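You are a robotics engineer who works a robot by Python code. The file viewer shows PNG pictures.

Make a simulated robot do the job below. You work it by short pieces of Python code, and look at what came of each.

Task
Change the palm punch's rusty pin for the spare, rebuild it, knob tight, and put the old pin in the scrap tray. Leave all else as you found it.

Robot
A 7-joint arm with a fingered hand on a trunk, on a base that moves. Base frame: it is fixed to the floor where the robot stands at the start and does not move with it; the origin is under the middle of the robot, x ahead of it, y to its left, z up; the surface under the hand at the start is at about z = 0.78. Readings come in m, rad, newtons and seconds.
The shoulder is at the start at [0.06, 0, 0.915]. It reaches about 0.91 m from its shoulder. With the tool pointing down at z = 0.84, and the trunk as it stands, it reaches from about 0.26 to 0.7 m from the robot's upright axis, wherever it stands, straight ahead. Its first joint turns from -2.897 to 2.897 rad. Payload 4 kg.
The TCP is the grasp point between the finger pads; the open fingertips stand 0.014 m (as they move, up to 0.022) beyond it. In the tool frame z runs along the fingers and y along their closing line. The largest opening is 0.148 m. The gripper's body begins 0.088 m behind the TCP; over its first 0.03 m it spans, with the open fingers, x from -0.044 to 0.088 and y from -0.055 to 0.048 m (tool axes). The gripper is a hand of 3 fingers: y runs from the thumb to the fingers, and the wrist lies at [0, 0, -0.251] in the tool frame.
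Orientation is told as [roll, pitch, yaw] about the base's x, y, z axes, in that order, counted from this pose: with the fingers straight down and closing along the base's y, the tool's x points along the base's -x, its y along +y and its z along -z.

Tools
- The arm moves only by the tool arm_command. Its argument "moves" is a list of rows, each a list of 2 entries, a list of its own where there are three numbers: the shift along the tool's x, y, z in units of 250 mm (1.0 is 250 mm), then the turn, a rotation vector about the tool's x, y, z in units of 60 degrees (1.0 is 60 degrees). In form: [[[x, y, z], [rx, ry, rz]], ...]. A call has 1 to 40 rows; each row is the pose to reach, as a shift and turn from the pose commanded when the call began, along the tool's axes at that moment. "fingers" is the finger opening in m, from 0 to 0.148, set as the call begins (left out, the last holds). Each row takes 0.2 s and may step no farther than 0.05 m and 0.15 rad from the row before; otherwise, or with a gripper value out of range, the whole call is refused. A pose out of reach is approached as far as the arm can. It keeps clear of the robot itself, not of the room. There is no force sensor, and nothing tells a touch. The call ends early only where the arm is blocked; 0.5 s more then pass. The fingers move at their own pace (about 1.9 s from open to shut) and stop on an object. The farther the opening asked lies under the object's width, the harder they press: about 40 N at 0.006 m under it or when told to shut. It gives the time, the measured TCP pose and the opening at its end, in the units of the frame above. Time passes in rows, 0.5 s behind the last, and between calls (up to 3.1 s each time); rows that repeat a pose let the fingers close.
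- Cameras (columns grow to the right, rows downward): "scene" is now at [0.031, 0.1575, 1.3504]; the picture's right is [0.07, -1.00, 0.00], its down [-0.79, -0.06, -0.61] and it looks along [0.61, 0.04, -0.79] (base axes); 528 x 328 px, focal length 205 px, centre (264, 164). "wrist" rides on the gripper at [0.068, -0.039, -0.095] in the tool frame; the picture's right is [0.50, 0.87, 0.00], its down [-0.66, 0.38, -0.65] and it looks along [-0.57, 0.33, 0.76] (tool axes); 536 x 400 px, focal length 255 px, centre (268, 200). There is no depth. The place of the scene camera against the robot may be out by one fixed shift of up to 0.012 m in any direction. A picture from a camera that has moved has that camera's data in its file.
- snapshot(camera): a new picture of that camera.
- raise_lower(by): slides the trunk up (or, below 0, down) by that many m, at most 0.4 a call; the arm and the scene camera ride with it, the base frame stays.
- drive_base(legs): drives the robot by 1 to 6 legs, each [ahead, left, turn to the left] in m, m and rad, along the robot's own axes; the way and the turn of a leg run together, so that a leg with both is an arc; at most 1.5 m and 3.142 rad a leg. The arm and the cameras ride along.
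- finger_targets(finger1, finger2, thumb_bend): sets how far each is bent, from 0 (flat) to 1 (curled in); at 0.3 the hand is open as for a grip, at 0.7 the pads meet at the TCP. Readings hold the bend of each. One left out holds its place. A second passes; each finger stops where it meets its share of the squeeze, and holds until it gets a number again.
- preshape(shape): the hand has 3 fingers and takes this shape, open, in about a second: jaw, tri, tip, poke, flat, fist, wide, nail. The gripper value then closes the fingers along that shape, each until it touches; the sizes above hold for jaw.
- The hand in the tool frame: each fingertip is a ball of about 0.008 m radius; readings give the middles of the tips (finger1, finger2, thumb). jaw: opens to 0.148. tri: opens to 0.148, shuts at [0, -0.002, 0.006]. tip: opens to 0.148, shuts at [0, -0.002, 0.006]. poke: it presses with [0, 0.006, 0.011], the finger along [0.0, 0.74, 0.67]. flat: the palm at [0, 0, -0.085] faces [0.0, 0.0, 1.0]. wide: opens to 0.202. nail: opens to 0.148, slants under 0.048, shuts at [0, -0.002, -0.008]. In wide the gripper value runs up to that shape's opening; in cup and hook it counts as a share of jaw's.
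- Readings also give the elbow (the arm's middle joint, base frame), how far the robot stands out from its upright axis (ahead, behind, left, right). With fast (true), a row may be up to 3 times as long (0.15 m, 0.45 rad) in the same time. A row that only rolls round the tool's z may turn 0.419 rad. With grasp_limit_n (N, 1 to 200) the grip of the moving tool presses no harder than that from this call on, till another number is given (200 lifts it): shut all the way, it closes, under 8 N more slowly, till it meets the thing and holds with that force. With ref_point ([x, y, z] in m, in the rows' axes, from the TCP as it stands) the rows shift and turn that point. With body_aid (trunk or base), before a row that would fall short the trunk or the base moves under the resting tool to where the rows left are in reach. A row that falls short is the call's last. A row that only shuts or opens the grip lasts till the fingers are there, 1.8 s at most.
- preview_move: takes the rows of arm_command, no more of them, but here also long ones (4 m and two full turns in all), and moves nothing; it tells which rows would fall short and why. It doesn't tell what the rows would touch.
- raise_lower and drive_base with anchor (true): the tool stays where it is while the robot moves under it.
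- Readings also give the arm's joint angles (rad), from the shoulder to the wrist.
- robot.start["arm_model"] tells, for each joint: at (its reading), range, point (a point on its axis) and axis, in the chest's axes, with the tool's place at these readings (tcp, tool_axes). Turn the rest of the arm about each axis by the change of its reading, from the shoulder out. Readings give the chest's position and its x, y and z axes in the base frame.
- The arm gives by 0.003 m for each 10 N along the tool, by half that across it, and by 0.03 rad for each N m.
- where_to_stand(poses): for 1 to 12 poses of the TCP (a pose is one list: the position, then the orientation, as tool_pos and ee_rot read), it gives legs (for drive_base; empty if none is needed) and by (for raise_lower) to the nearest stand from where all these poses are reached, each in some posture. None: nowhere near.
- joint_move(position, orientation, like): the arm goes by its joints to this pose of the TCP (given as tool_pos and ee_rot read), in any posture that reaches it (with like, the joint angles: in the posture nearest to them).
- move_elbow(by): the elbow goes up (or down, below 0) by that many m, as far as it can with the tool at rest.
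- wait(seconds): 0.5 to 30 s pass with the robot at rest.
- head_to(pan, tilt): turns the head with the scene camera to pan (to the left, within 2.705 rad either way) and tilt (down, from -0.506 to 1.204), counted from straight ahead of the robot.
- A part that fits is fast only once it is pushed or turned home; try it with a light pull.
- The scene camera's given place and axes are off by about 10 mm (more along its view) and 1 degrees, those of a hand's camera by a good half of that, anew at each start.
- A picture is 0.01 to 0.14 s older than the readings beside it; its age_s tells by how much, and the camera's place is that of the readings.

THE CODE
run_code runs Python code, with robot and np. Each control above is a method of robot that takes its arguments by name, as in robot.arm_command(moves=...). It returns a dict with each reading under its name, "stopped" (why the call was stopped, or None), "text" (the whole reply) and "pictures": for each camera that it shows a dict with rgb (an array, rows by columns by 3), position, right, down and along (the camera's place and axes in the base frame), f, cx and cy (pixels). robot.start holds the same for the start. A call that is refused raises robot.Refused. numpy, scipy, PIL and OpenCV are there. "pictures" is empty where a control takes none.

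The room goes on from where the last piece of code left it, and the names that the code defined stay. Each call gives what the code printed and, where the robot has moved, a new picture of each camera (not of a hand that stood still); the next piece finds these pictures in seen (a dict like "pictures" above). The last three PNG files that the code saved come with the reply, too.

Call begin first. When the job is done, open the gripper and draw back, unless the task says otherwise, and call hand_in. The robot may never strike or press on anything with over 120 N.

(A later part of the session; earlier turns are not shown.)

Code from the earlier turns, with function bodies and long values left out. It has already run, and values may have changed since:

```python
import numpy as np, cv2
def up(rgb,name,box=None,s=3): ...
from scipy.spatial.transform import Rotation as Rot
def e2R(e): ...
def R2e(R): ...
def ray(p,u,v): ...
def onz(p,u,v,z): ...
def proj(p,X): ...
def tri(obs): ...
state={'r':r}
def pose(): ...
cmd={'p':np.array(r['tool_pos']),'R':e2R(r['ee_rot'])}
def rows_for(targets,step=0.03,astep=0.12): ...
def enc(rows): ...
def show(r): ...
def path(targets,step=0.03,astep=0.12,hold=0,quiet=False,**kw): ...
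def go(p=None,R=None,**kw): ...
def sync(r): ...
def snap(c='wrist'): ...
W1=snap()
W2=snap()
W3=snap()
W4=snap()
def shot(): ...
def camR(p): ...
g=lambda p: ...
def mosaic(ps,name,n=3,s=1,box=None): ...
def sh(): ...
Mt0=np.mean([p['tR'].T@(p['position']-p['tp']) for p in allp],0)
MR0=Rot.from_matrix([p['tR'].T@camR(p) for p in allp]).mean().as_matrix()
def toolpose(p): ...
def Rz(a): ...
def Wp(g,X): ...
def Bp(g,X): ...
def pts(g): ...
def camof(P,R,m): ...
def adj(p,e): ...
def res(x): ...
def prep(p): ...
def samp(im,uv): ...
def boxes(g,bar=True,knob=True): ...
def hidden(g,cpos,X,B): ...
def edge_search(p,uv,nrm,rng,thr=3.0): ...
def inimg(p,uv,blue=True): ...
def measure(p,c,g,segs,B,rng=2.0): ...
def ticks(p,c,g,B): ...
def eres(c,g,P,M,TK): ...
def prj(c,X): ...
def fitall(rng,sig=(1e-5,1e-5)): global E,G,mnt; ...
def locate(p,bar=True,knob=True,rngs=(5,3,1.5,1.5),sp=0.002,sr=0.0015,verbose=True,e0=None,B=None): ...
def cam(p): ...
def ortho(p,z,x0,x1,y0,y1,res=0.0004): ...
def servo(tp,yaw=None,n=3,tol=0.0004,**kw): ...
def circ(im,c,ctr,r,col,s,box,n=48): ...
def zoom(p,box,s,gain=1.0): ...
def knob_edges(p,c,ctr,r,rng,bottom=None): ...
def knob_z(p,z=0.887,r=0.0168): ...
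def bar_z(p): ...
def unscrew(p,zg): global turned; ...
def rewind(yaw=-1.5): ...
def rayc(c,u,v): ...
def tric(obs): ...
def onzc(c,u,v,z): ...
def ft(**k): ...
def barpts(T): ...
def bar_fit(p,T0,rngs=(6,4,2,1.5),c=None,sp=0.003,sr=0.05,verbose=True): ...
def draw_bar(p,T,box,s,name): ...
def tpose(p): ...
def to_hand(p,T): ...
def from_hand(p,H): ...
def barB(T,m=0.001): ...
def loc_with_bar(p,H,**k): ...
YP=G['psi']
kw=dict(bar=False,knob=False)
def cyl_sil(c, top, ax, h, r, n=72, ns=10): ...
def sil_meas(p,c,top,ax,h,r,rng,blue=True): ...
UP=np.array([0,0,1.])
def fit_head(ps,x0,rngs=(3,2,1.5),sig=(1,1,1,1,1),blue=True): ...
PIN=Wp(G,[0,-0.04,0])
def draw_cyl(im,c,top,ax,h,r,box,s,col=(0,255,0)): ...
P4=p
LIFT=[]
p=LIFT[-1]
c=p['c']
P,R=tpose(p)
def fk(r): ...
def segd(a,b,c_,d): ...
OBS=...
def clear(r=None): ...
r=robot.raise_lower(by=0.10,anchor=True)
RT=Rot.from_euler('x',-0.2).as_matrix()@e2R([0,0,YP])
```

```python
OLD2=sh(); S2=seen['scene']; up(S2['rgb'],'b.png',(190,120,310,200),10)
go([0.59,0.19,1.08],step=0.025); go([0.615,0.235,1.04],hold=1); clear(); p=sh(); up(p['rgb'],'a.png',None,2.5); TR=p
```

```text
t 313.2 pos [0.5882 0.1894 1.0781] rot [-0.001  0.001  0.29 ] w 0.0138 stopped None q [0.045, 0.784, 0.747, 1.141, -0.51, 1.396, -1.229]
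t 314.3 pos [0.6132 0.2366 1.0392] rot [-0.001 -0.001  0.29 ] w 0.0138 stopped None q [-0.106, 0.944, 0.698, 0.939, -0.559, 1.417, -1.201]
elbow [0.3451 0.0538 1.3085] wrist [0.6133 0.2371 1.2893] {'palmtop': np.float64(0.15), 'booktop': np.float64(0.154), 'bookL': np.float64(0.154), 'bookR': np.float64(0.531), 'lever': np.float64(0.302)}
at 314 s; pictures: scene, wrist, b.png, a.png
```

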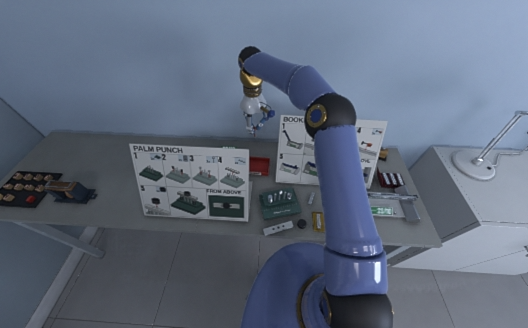

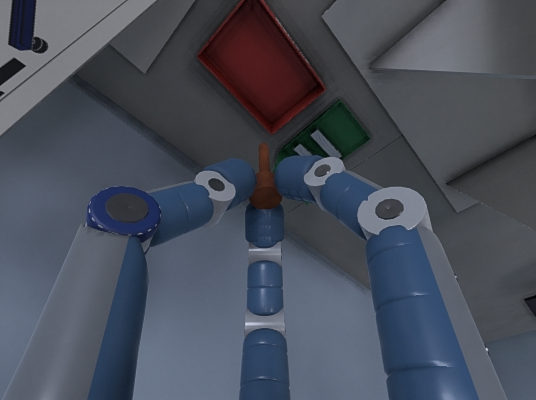

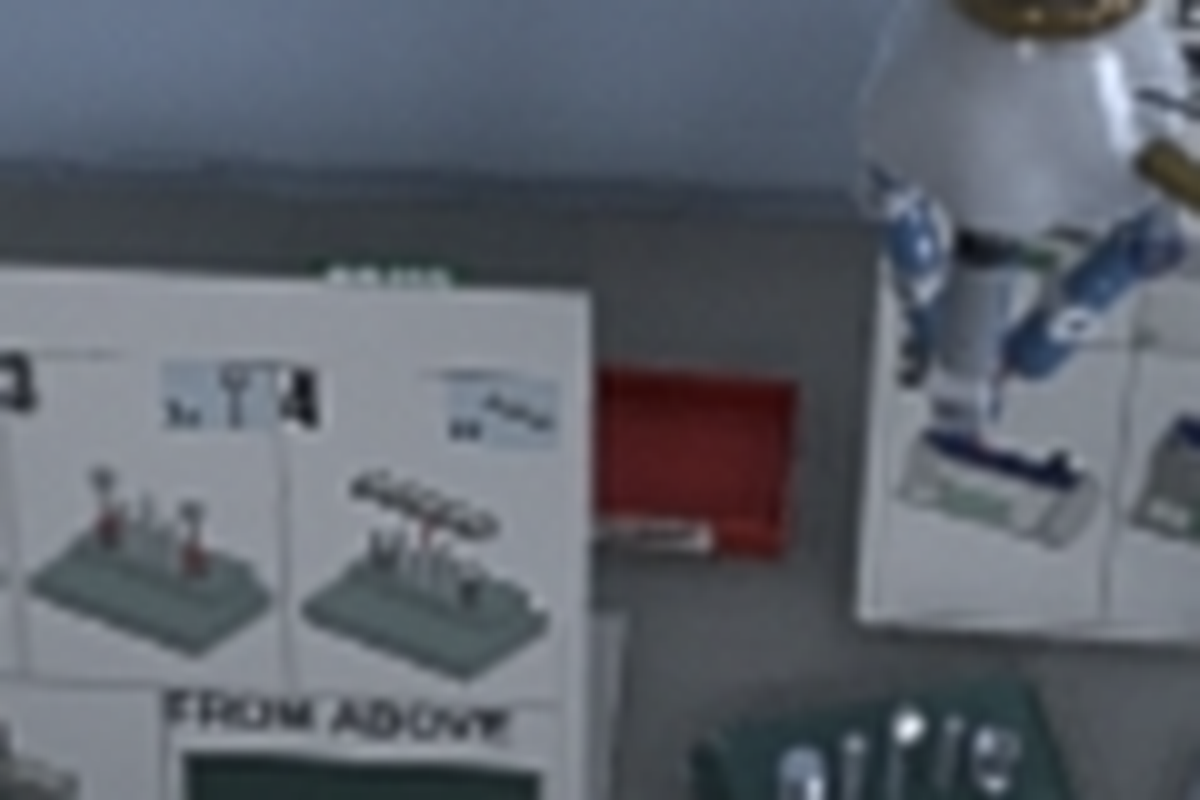

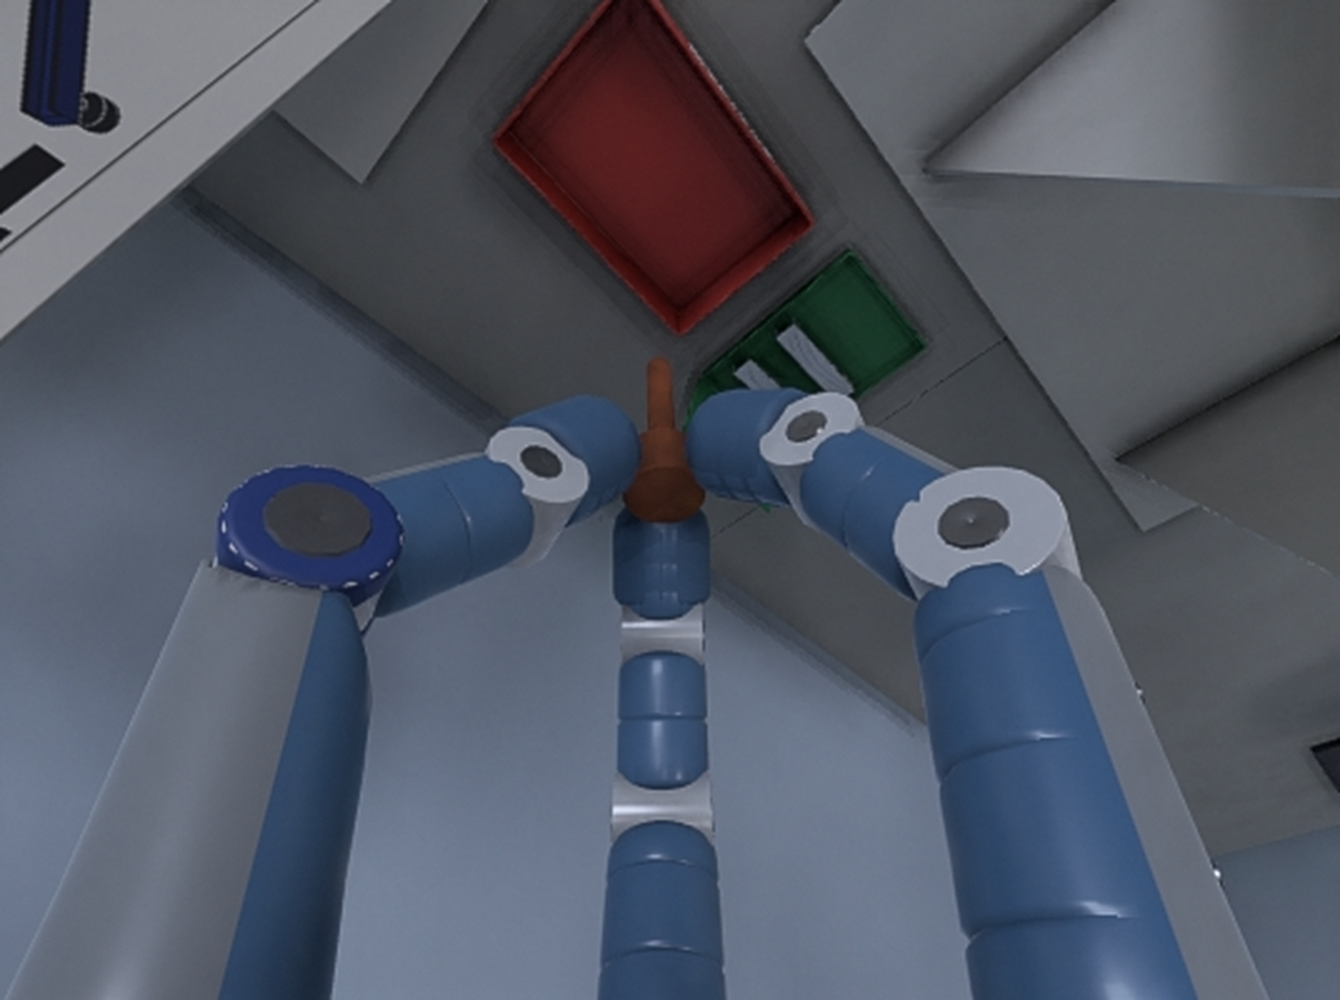

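```python
for u,v in((495,143),(680,336),(816,222)): print(onzc(cam(TR),u/2.5,v/2.5,0.81))
print(tric([(cam(TR),680/2.5,336/2.5),(cam(W2),680/2.5,492/2.5),(cam(W1),803/2.5,597/2.5)]))
go([0.615,0.235,0.95]); clear()
go([0.616,0.23,0.885],RT,step=0.02,astep=0.06,hold=1); clear(); p=sh(); up(p['rgb'],'a.png',None,2)
```

```text
[0.6587 0.1725 0.81  ]
[0.6627 0.2981 0.81  ]
[0.5745 0.3002 0.81  ]
(array([0.6609, 0.2999, 0.8084]), [[1.9, -0.5], [0.7, 0.2], [-1.8, 0.3]])
t 315.3 pos [0.6172 0.2363 0.9508] rot [-0.001 -0.001  0.29 ] w 0.0133 stopped None q [-0.098, 1.037, 0.651, 1.044, -0.59, 1.229, -1.173]
elbow [0.3612 0.0518 1.28  ] wrist [0.6173 0.236  1.2   ] {'palmtop': np.float64(0.123), 'booktop': np.float64(0.122), 'bookL': np.float64(0.117), 'bookR': np.float64(0.506), 'lever': np.float64(0.267)}
t 316.5 pos [0.6153 0.2292 0.8848] rot [-0.193  0.049  0.285] w 0.0132 stopped None q [-0.227, 1.171, 0.557, 0.956, -0.724, 1.272, -1.082]
elbow [0.3705 0.0905 1.2362] wrist [0.614  0.2787 1.1304] {'palmtop': np.float64(0.12), 'booktop': np.float64(0.143), 'bookL': np.float64(0.116), 'bookR': np.float64(0.518), 'lever': np.float64(0.258)}
at 317 s; pictures: scene, wrist, a.png
```

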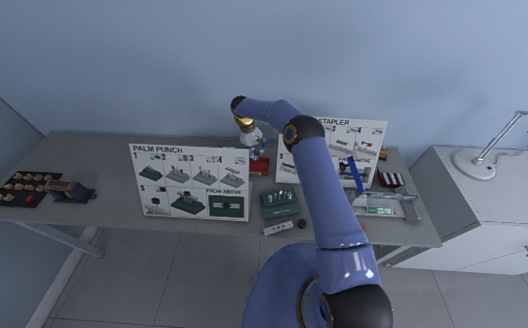

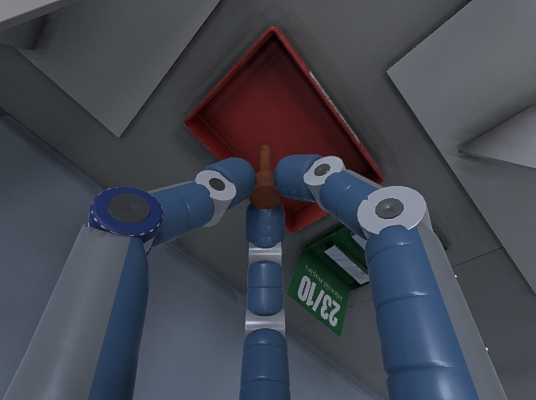

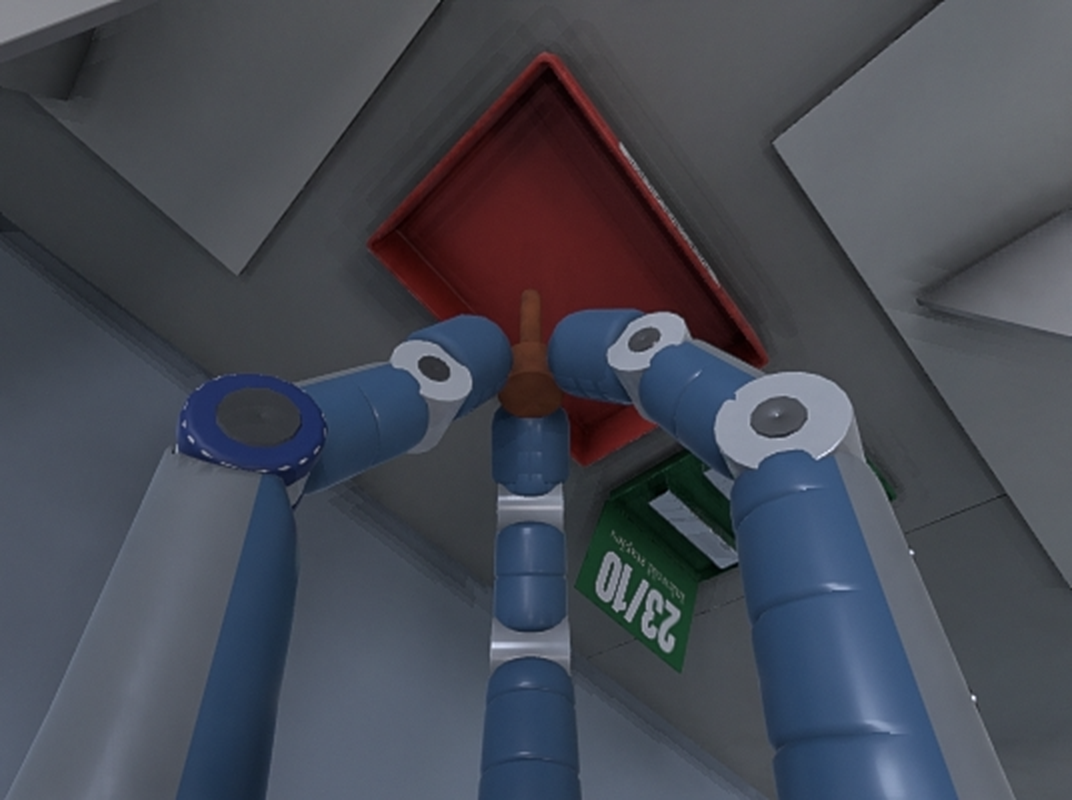

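```python
go([0.617,0.227,0.855],step=0.015); clear()
go([0.617,0.226,0.835],step=0.006,hold=1); clear()
go(fingers=0.04,hold=5); 
go([0.617,0.23,0.885],step=0.015,hold=2); p=sh(); up(p['rgb'],'a.png',None,2)
```

```text
t 317.5 pos [0.6164 0.2273 0.8546] rot [-0.193  0.047  0.285] w 0.0132 stopped None q [-0.229, 1.218, 0.539, 0.949, -0.735, 1.229, -1.079]
elbow [0.3749 0.0919 1.2205] wrist [0.6158 0.2754 1.1013] {'palmtop': np.float64(0.103), 'booktop': np.float64(0.144), 'bookL': np.float64(0.109), 'bookR': np.float64(0.511), 'lever': np.float64(0.246)}
t 318.6 pos [0.6162 0.227  0.8347] rot [-0.193  0.049  0.285] w 0.0132 stopped None q [-0.236, 1.253, 0.527, 0.941, -0.742, 1.199, -1.073]
elbow [0.3773 0.0943 1.2088] wrist [0.6153 0.2756 1.0806] {'palmtop': np.float64(0.089), 'booktop': np.float64(0.148), 'bookL': np.float64(0.108), 'bookR': np.float64(0.507), 'lever': np.float64(0.24)}
t 321.0 pos [0.6163 0.2272 0.8347] rot [-0.191  0.047  0.285] w 0.0419 stopped None q [-0.236, 1.253, 0.527, 0.941, -0.742, 1.197, -1.073]
t 322.3 pos [0.6141 0.2309 0.8852] rot [-0.191  0.047  0.285] w 0.0419 stopped None q [-0.232, 1.164, 0.543, 0.96, -0.71, 1.267, -1.086]
at 322 s; pictures: scene, wrist, a.png
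```

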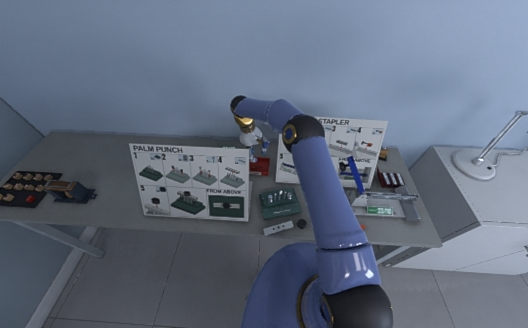

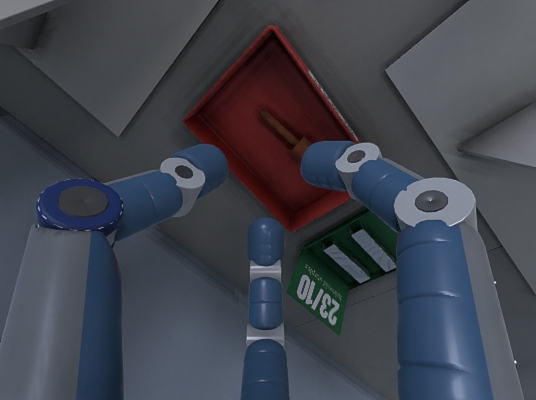

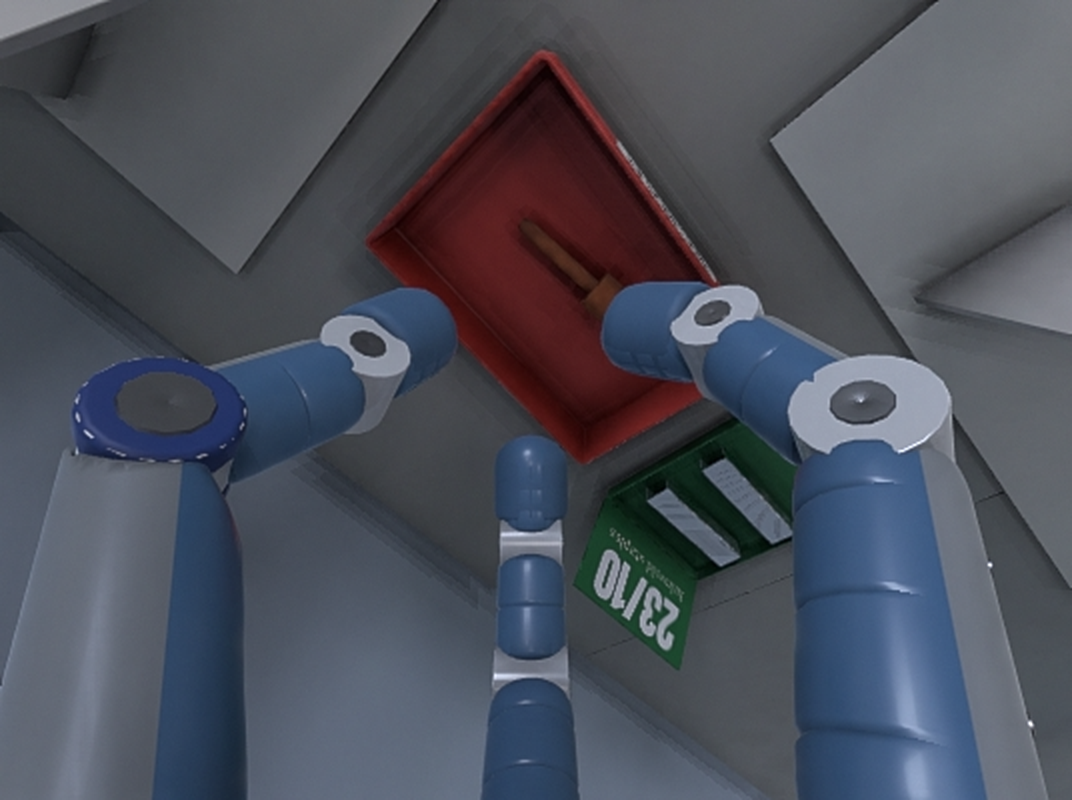

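```python
go([0.615,0.235,0.95],e2R([0,0,YP]),astep=0.08); go([0.615,0.235,1.05]); go([0.59,0.19,1.09]); go([0.45,0.09,1.12],hold=1)
for p in (W3,W4):
    p['tR']=camR(p)@MR0.T; p['tp']=p['position']-p['tR']@Mt0
SP,e_=tric([(cam(W3),364/2.5,384/2.5),(cam(W4),455/2.5,425/2.5)]); print(SP,e_)
for u,v in((252,350),(460,448),(283,120),(300,0),(1085,690)): print('W3',onzc(cam(W3),u/2.5,v/2.5,0.781))
for u,v in((345,388),(570,485),(437,0),(250,250),(395,145)): print('W4',onzc(cam(W4),u/2.5,v/2.5,0.781))
print(onzc(cam(TR),190/2.5,187/2.5,0.781),onzc(cam(TR),920/2.5,720/2.5,0.781))
for pitch in (0,-0.15,-0.3):
    Rr=Rot.from_euler('y',pitch).as_matrix()@e2R([0,0,-0.52]); e=R2e(Rr).tolist()
    print(pitch,robot.where_to_stand(poses=[[*SP[:2],0.843,*e],[*SP[:2],0.95,*e]])['text'])
print(state['r']['stands out'])
r=robot.head_to(pan=-0.5,tilt=1.1); S3=snap('scene'); up(S3['rgb'],'a.png',None,2.5)
```

```text
t 323.4 pos [0.613  0.2357 0.9494] rot [-0.002 -0.006  0.289] w 0.0421 stopped None q [-0.093, 1.021, 0.654, 1.075, -0.59, 1.213, -1.161]
t 324.8 pos [0.6108 0.2335 1.0523] rot [-0.002 -0.004  0.289] w 0.0421 stopped None q [-0.091, 0.929, 0.724, 0.942, -0.567, 1.435, -1.199]
t 325.8 pos [0.5881 0.1895 1.0901] rot [-0.002 -0.006  0.291] w 0.0421 stopped None q [0.049, 0.771, 0.759, 1.129, -0.51, 1.414, -1.229]
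t 327.6 pos [0.4489 0.0868 1.1201] rot [-0.002 -0.004  0.289] w 0.0421 stopped None q [0.56, 0.222, 0.897, 1.824, -0.188, 1.182, -1.464]
[ 0.7449 -0.3805  0.8366] [[-0.1, 0.2], [0.1, -0.2]]
W3 [ 0.8023 -0.4932  0.781 ]
W3 [ 0.8176 -0.2823  0.781 ]
W3 [ 0.5808 -0.4959  0.781 ]
W3 [ 0.4976 -0.4964  0.781 ]
W3 [0.7932 0.7181 0.781 ]
W4 [ 0.8006 -0.4915  0.781 ]
W4 [ 0.8048 -0.243   0.781 ]
W4 [ 0.4506 -0.4992  0.781 ]
W4 [ 0.6995 -0.5912  0.781 ]
W4 [ 0.5553 -0.5022  0.781 ]
[0.7968 0.0759 0.781 ] [0.7862 0.7908 0.781 ]
0 legs: [[0.225, -0.15, 0.0]]
by: 0.0
-0.15 legs: [[0.225, -0.075, 0.0]]
by: 0.0
-0.3 legs: [[0.15, -0.15, 0.0]]
by: 0.0
[0.502, 0.285, 0.333, 0.261]
at 329 s; pictures: scene, wrist, a.png
```

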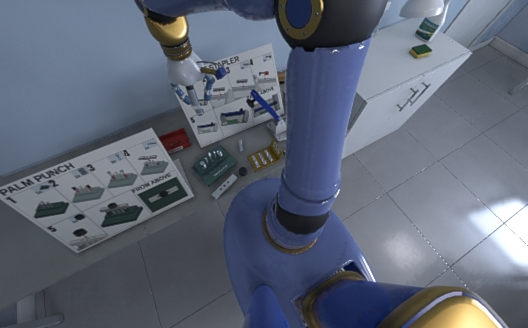

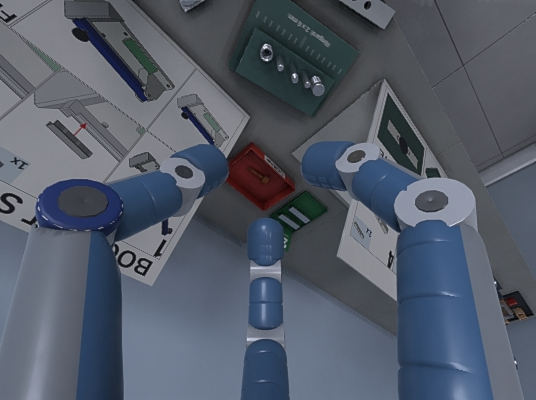

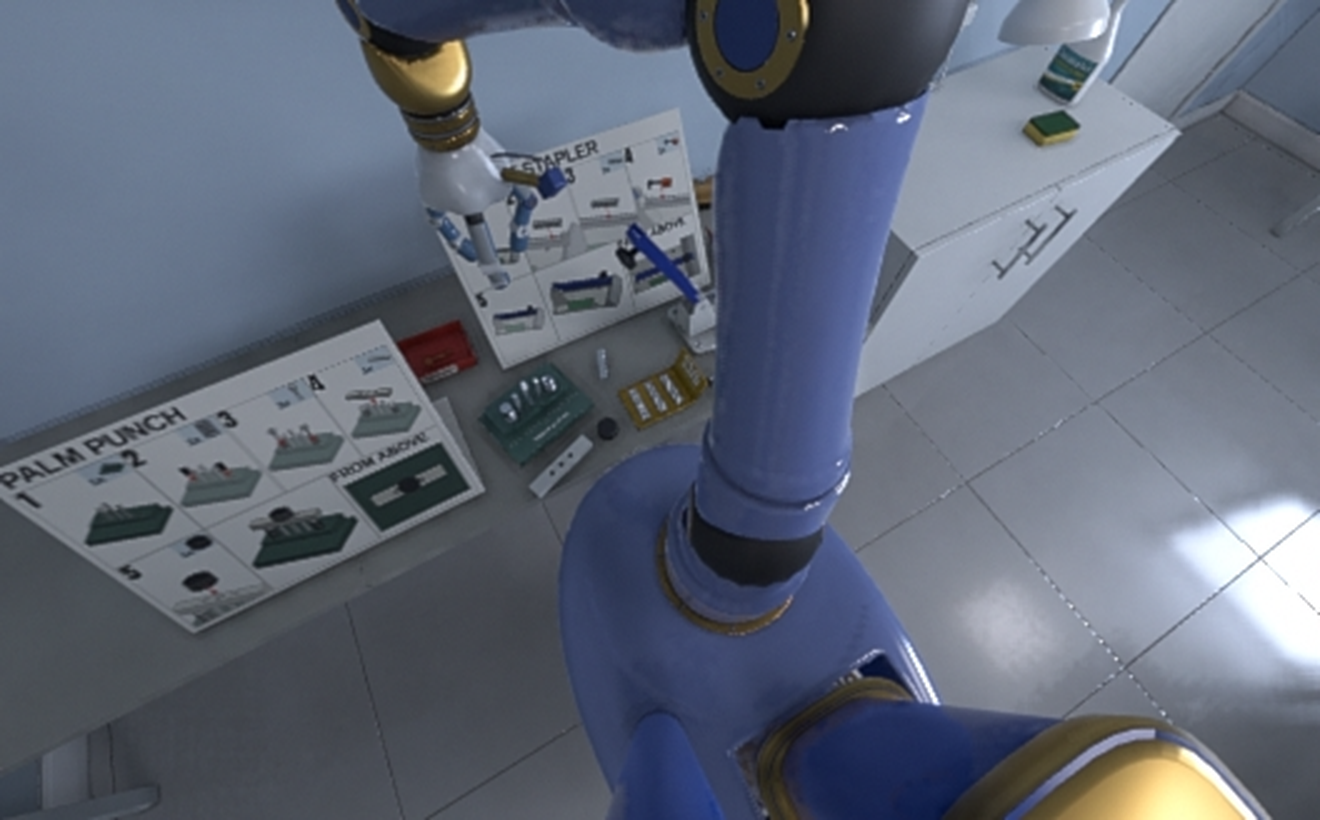

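```python
go([0.36,0.05,1.18]); go([0.33,-0.15,1.18],e2R([0,0,-0.52])); 
go([0.22,-0.36,1.1],e2R([0,0,-0.52]),hold=1); A1=sh()
go([0.2,-0.38,0.97],Rot.from_euler('y',0.25).as_matrix()@e2R([0,0,-0.52]),hold=1); A2=sh()
go([0.24,-0.33,1.0],e2R([0,0,1.0]),hold=1); A3=sh()
up(A1['rgb'],'a.png',None,2.5);up(A2['rgb'],'b.png',None,2.5);up(A3['rgb'],'c.png',None,2.5)
```

```text
t 330.2 pos [0.3594 0.0512 1.1788] rot [-0.002 -0.006  0.29 ] w 0.0421 stopped None q [0.759, -0.253, 0.77, 1.984, 0.182, 1.339, -1.906]
t 332.2 pos [ 0.3289 -0.151   1.1755] rot [ 0.002 -0.006 -0.52 ] w 0.0421 stopped None q [1.054, -0.175, 0.473, 1.979, 0.086, 1.312, -1.66]
t 334.7 pos [ 0.2173 -0.3639  1.0985] rot [ 0.001 -0.007 -0.519] w 0.0421 stopped None q [1.271, 0.159, 0.119, 1.878, -0.014, 1.103, -2.201]
t 336.4 pos [ 0.1981 -0.3806  0.9688] rot [-0.123  0.212 -0.535] w 0.0421 stopped None q [1.185, 0.456, 0.119, 1.93, -0.34, 0.906, -1.892]
t 339.4 pos [ 0.239  -0.3304  0.9988] rot [ 0.    -0.002  1.   ] w 0.0421 stopped None q [2.093, 0.597, 1.271, 2.094, -0.702, 0.979, -3.011]
at 339 s; pictures: scene, wrist, a.png, b.png, c.png
```

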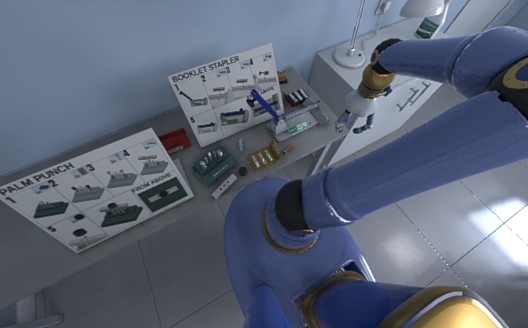

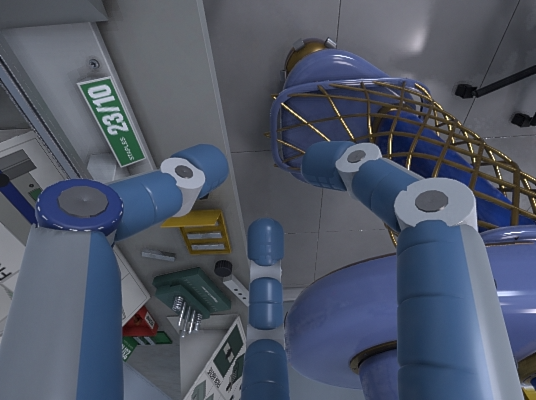

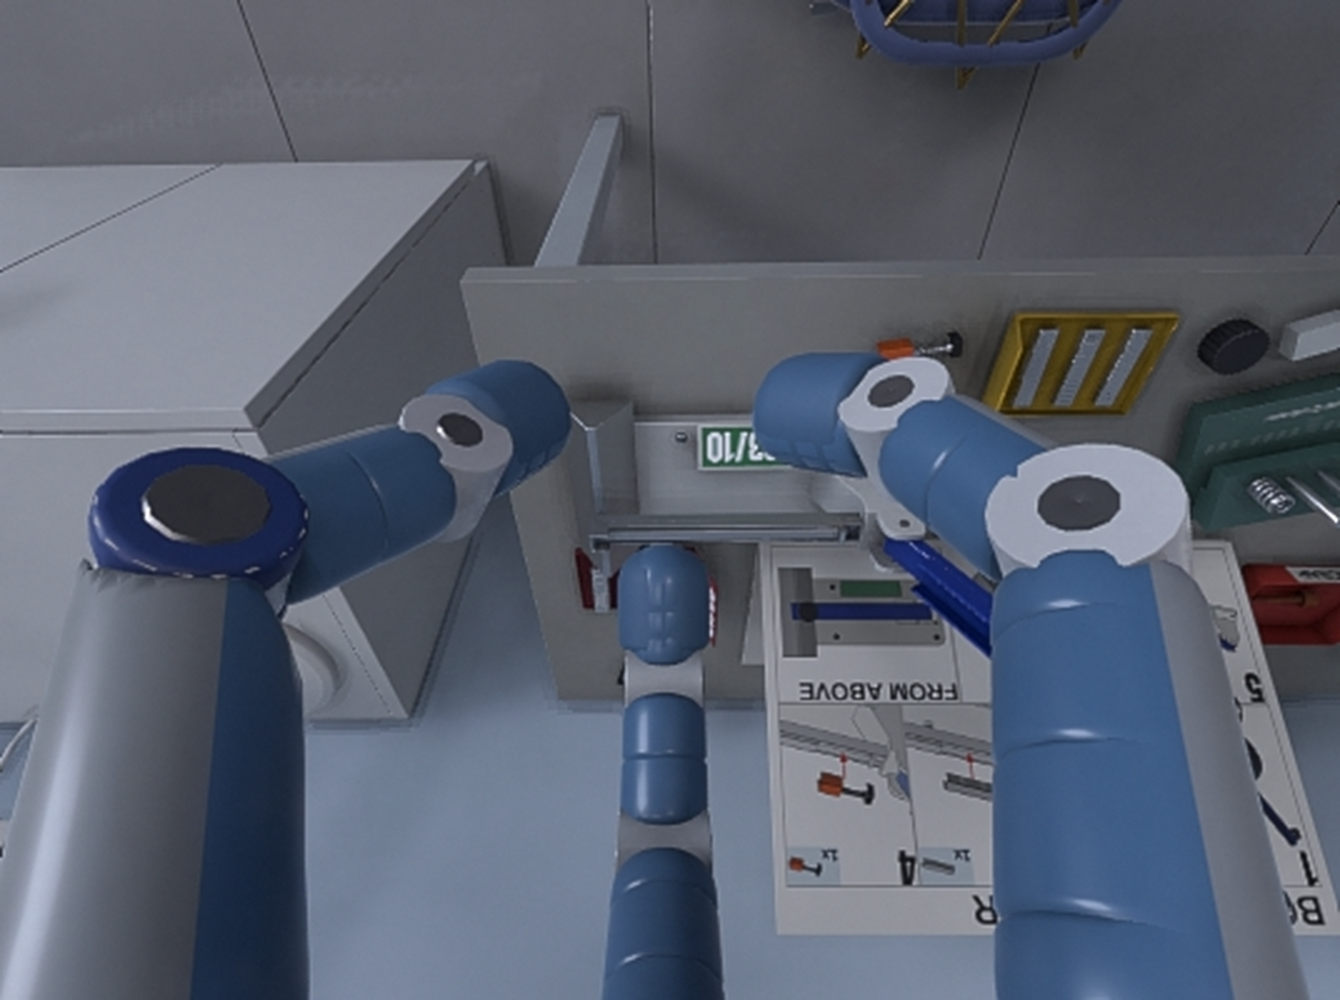

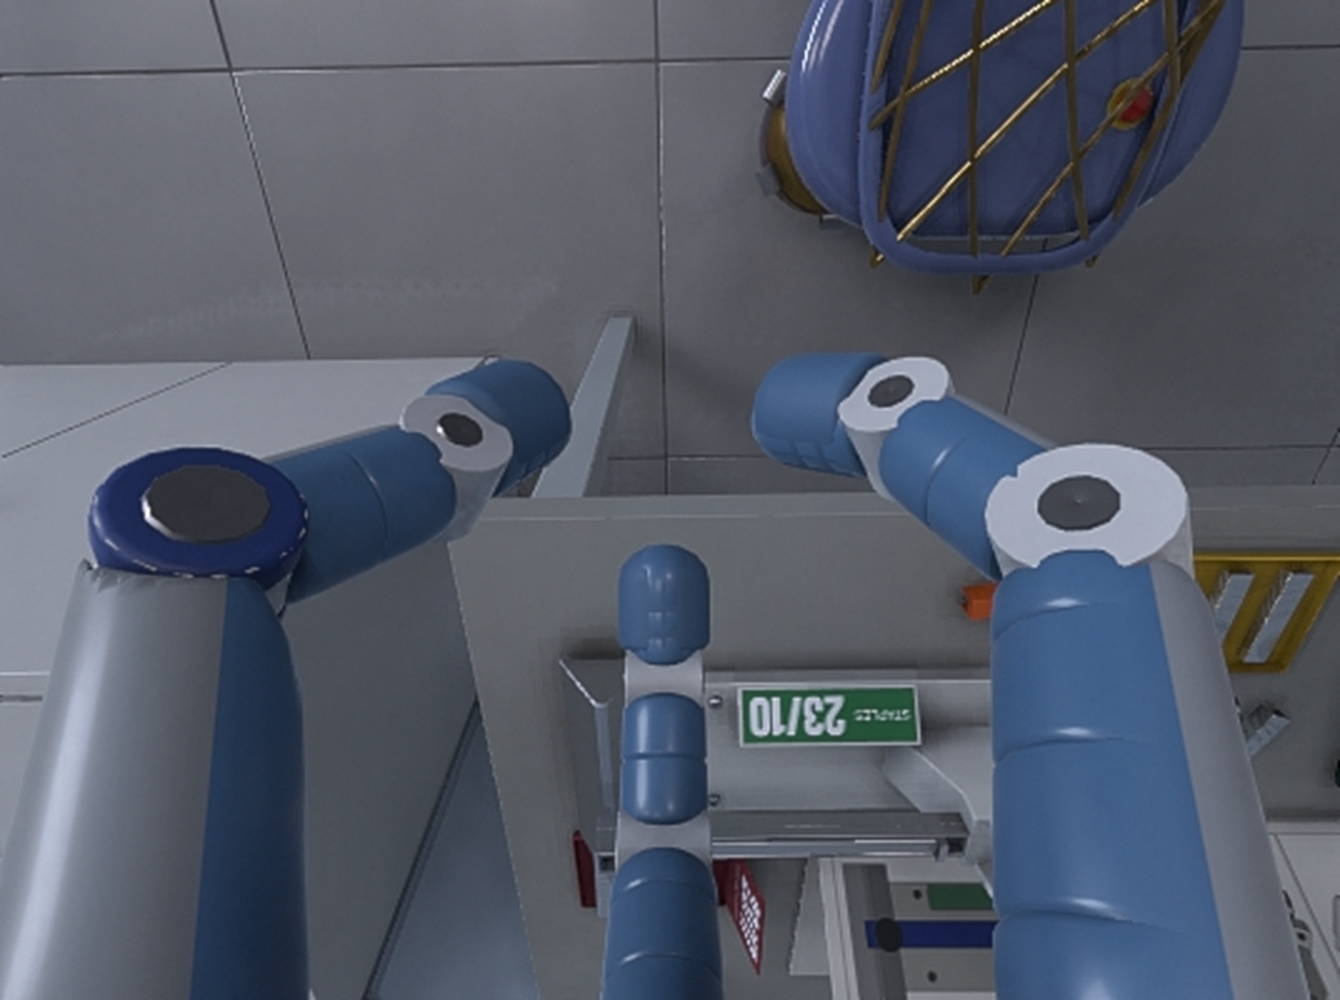

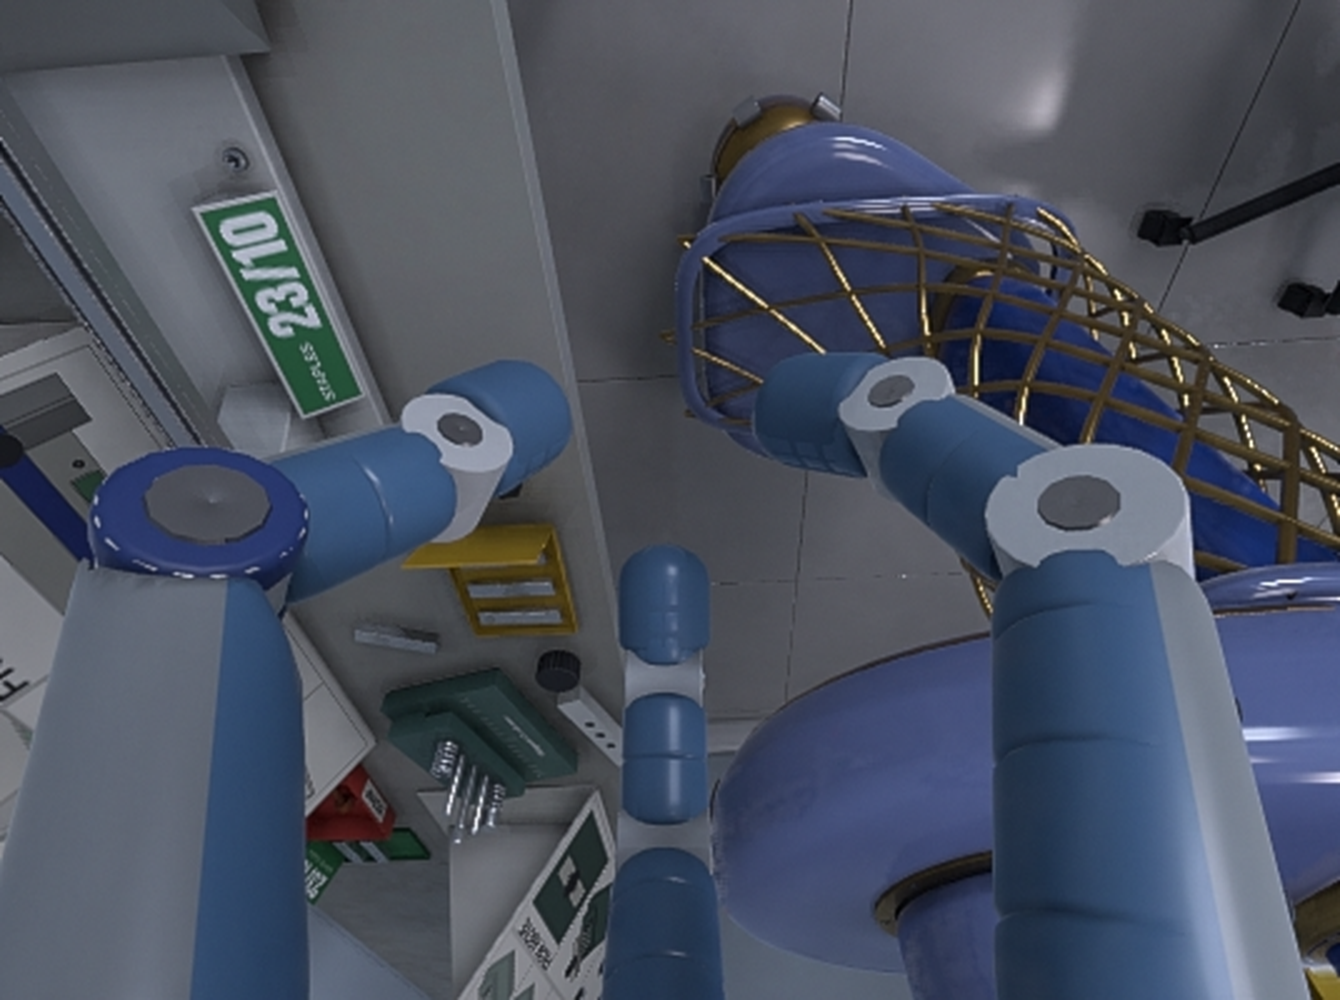

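```python
def TT(*o,s=2.5): X,e=tric([(cam(p),u/s,v/s) for p,u,v in o]); return np.round(X,3),e
def OZ(p,u,v,z,s=2.5): return np.round(onzc(cam(p),u/s,v/s,z),3)
print('leg foot',OZ(A1,622,114,0),OZ(A1,597,114,0),OZ(A2,634,317,0),OZ(A2,611,317,0))
print('cab foot',OZ(A1,487,160,0))
print('cab top',TT((A1,245,410),(W4,140,0)),OZ(A1,245,410,0.78),OZ(A1,408,718,0.78))
print('basket tip',TT((A1,962,88),(A2,978,292),(A3,662,335)),TT((A1,860,58),(A2,872,267),(A3,680,240)))
print('wheel',TT((A2,770,180),(A3,748,110)),TT((A2,775,87),(A3,827,107)),TT((A2,830,222),(A3,706,190)),OZ(A2,758,150,0.05))
for z in (0.75,0.8,0.85,0.9): print('chest',z,OZ(A3,712,810,z),OZ(A3,760,725,z),OZ(A3,900,655,z))
o,d=rayc(cam(A3),712/2.5,810/2.5); print(o+d*(0-o[1])/d[1])
o,d=rayc(cam(A3),760/2.5,725/2.5); print(o+d*(0-o[1])/d[1])
print(state['r']['stands out'],state['r']['chest position'],state['r']['trunk travel left (down, up)'])
```

```text
leg foot [ 0.345 -0.442  0.   ] [ 0.344 -0.482  0.   ] [ 0.346 -0.441  0.   ] [ 0.345 -0.479  0.   ]
cab foot [ 0.412 -0.674  0.   ]
cab top (array([ 0.642, -0.899,  0.454]), [[16.3, 6.5], [-18.3, -22.6]]) [ 0.404 -0.686  0.78 ] [ 0.847 -0.683  0.78 ]
basket tip (array([ 0.267, -0.011,  0.282]), [[0.1, -0.8], [-0.0, 0.5], [-0.1, 0.1]]) (array([ 0.236, -0.143,  0.296]), [[-0.2, -0.4], [0.8, 0.5], [0.1, -0.7]])
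wheel (array([ 0.144, -0.251,  0.159]), [[-0.0, -0.0], [-0.0, 0.0]]) (array([ 0.043, -0.249,  0.151]), [[0.4, 0.2], [0.2, -0.5]]) (array([ 0.197, -0.162,  0.15 ]), [[1.3, 0.6], [0.5, -1.4]]) [ 0.106 -0.255  0.05 ]
chest 0.75 [0.225 0.386 0.75 ] [0.174 0.191 0.75 ] [0.054 0.078 0.75 ]
chest 0.8 [0.226 0.269 0.8  ] [0.183 0.103 0.8  ] [0.08  0.007 0.8  ]
chest 0.85 [0.228 0.153 0.85 ] [0.192 0.015 0.85 ] [ 0.107 -0.065  0.85 ]
chest 0.9 [0.229 0.036 0.9  ] [ 0.2   -0.074  0.9  ] [ 0.133 -0.137  0.9  ]
[0.229  0.     0.9152]
[0.193  0.     0.8584]
[0.303, 0.285, 0.306, 0.44] [0.0004, -0.0007, 1.1342] [-0.57, 0.02]
at 339 s; pictures: none, as the robot has not moved
```

```python
print(OZ(A3,1160,228,0.03),OZ(A3,1300,300,0.03),OZ(A3,1339,175,0.08))
go([0.27,-0.28,1.15],e2R([0,0,-0.52])); 
r=robot.head_to(pan=-1.9,tilt=1.0); S4=snap('scene'); up(S4['rgb'],'a.png',None,2.5)
r=robot.head_to(pan=-2.6,tilt=1.0); S5=snap('scene'); up(S5['rgb'],'b.png',None,2.5)
```

```text
[-0.533 -0.029  0.03 ] [-0.828  0.107  0.03 ] [-0.723 -0.109  0.08 ]
t 342.5 pos [ 0.269  -0.2789  1.1489] rot [-0.002 -0.008 -0.517] w 0.0421 stopped None q [2.314, -0.096, 1.314, 1.929, 0.101, 1.232, -2.089]
at 346 s; pictures: scene, wrist, a.png, b.png
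```

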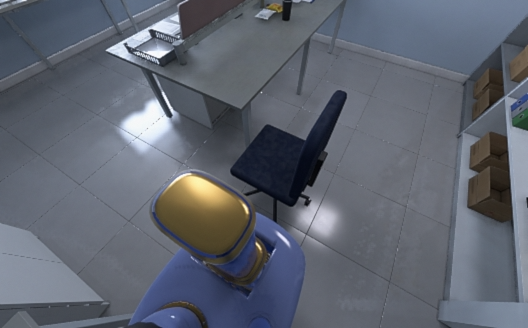

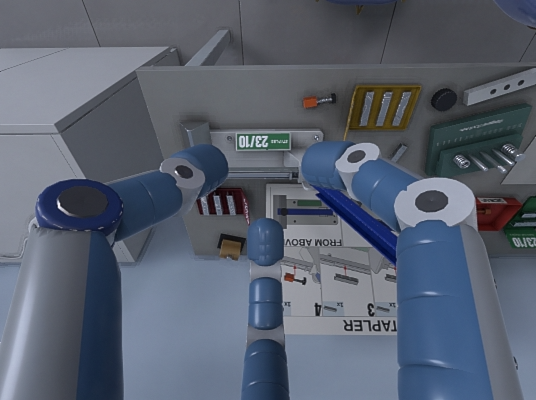

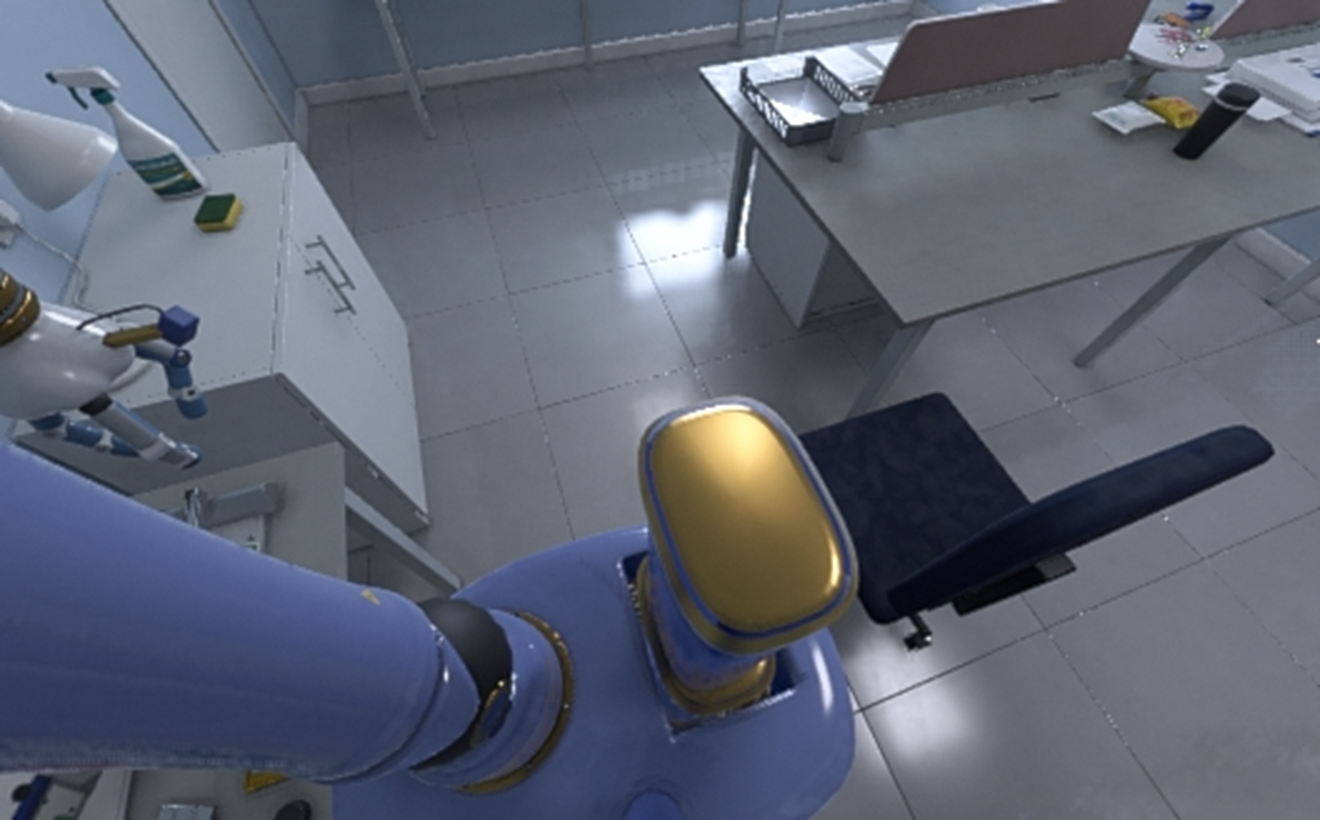

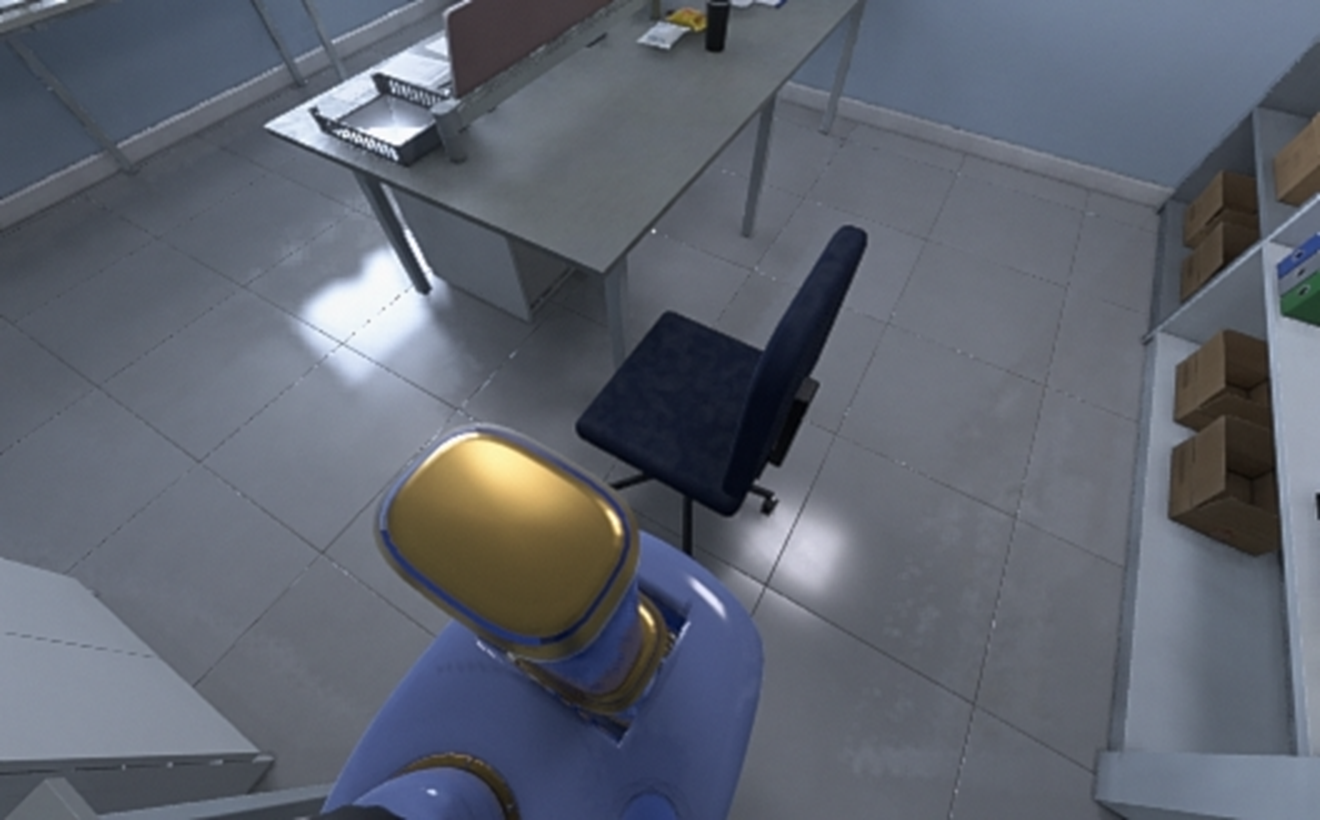

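```python
r=robot.head_to(pan=0.0,tilt=0.95)
go([0.36,-0.05,1.25])
r=robot.joint_move(position=[0.37,0.0,1.25],orientation=[0,0,-0.52],like=[0,-0.1,0,1.8,0,1.45,-1.05]); show(r); state['r']=r
cmd['p']=np.array([0.37,0,1.25]); cmd['R']=e2R([0,0,-0.52])
r=robot.drive_base(legs=[[0,-0.42,0]]); print(r['text']); sync(r)
```

```text
t 350.8 pos [ 0.3576 -0.05    1.2486] rot [-0.001 -0.005 -0.516] w 0.0421 stopped None q [1.829, -0.654, 0.984, 1.775, 0.541, 1.735, -1.909]
t 354.1 pos [0.3702 0.0002 1.2507] rot [ 0.002 -0.001 -0.519] w 0.0421 stopped None q [-0.009, -0.15, -0.009, 1.749, 0.0, 1.543, -1.051]
time: 357.2
tool_pos: [0.3678, -0.4282, 1.2501]
ee_rot: [0.001, 0.001, -0.534]
width: 0.0421
shape: jaw
bend: [0.59, 0.59, 0.59]
fingertips: [[0.0251, 0.0138, 0.0056], [-0.024, 0.0144, 0.0056], [0.0, -0.0272, 0.0053]]
joint angles: [-0.009, -0.152, -0.009, 1.751, 0.0, 1.541, -1.051]
elbow: [0.0434, -0.4261, 1.4732]
trunk travel left (down, up): [-0.57, 0.02]
robot x, y, heading: [-0.0023, -0.4268, -0.011]
stands out: [0.437, 0.285, 0.33, 0.28]
chest position: [-0.0031, -0.4231, 1.1345]
chest axes: [[0.9999, -0.012, 0.0], [0.012, 0.9999, -0.0004], [0.0, 0.0004, 1.0]]
head pan, tilt: [0.0, 0.949]
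at 357 s; pictures: scene, wrist
```

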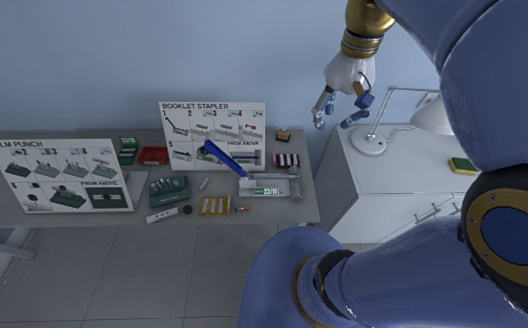

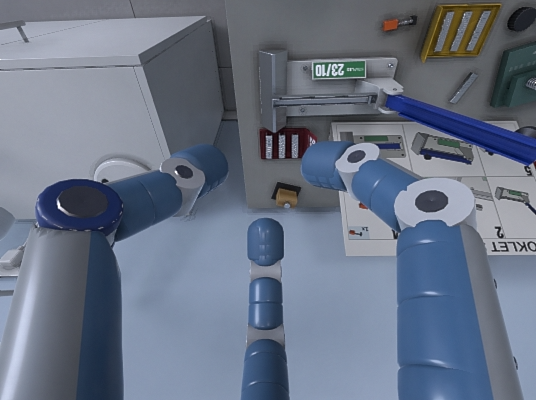

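```python
p=sh(); print(prj(cam(p),SP),prj(cam(p),[0.801,-0.492,0.781]),prj(cam(p),[0.349,0.026,0.797]))
r=robot.drive_base(legs=[[0.05,0,0.0]]); print(r['text']); sync(r)
go([0.60,-0.40,1.08],e2R([0,0,-0.52]),hold=2); Q1=sh(); clear()
go([0.66,-0.42,0.98],e2R([0,0,-0.52]),hold=2); Q2=sh(); clear()
up(Q1['rgb'],'a.png',None,2.5); up(Q2['rgb'],'b.png',None,2.5)
```

```text
[287.1193 205.7446] [248.0572 207.7305] [524.3267  20.1912]
time: 358.3
tool_pos: [0.4162, -0.4297, 1.2506]
ee_rot: [0.003, -0.001, -0.534]
width: 0.0421
shape: jaw
bend: [0.59, 0.59, 0.59]
fingertips: [[0.0251, 0.0138, 0.0056], [-0.024, 0.0144, 0.0056], [0.0, -0.0272, 0.0053]]
joint angles: [-0.009, -0.152, -0.009, 1.751, 0.0, 1.541, -1.051]
elbow: [0.0929, -0.4276, 1.4725]
trunk travel left (down, up): [-0.57, 0.02]
robot x, y, heading: [0.0512, -0.4271, -0.019]
stands out: [0.436, 0.33, 0.329, 0.28]
chest position: [0.0457, -0.4238, 1.135]
chest axes: [[0.9999, -0.0137, 0.001], [0.0137, 0.9999, -0.0001], [-0.001, 0.0001, 1.0]]
head pan, tilt: [0.0, 0.949]
t 360.6 pos [ 0.6012 -0.3993  1.0797] rot [-0.002  0.005 -0.516] w 0.0421 stopped None q [-0.047, 0.463, 0.026, 1.503, -0.012, 1.182, -0.991]
elbow [ 0.2908 -0.4182  1.4205] wrist [ 0.6028 -0.3995  1.3298] {'palmtop': np.float64(0.664), 'booktop': np.float64(0.198), 'bookL': np.float64(0.56), 'bookR': np.float64(0.198), 'lever': np.float64(0.365)}
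t 361.9 pos [ 0.662  -0.4214  0.9805] rot [-0.002  0.005 -0.516] w 0.0421 stopped None q [-0.005, 0.747, 0.023, 1.337, -0.017, 1.063, -1.037]
elbow [ 0.3635 -0.4266  1.3578] wrist [ 0.6632 -0.4221  1.2309] {'palmtop': np.float64(0.687), 'booktop': np.float64(0.147), 'bookL': np.float64(0.562), 'bookR': np.float64(0.147), 'lever': np.float64(0.363)}
at 362 s; pictures: scene, wrist, a.png, b.png
```

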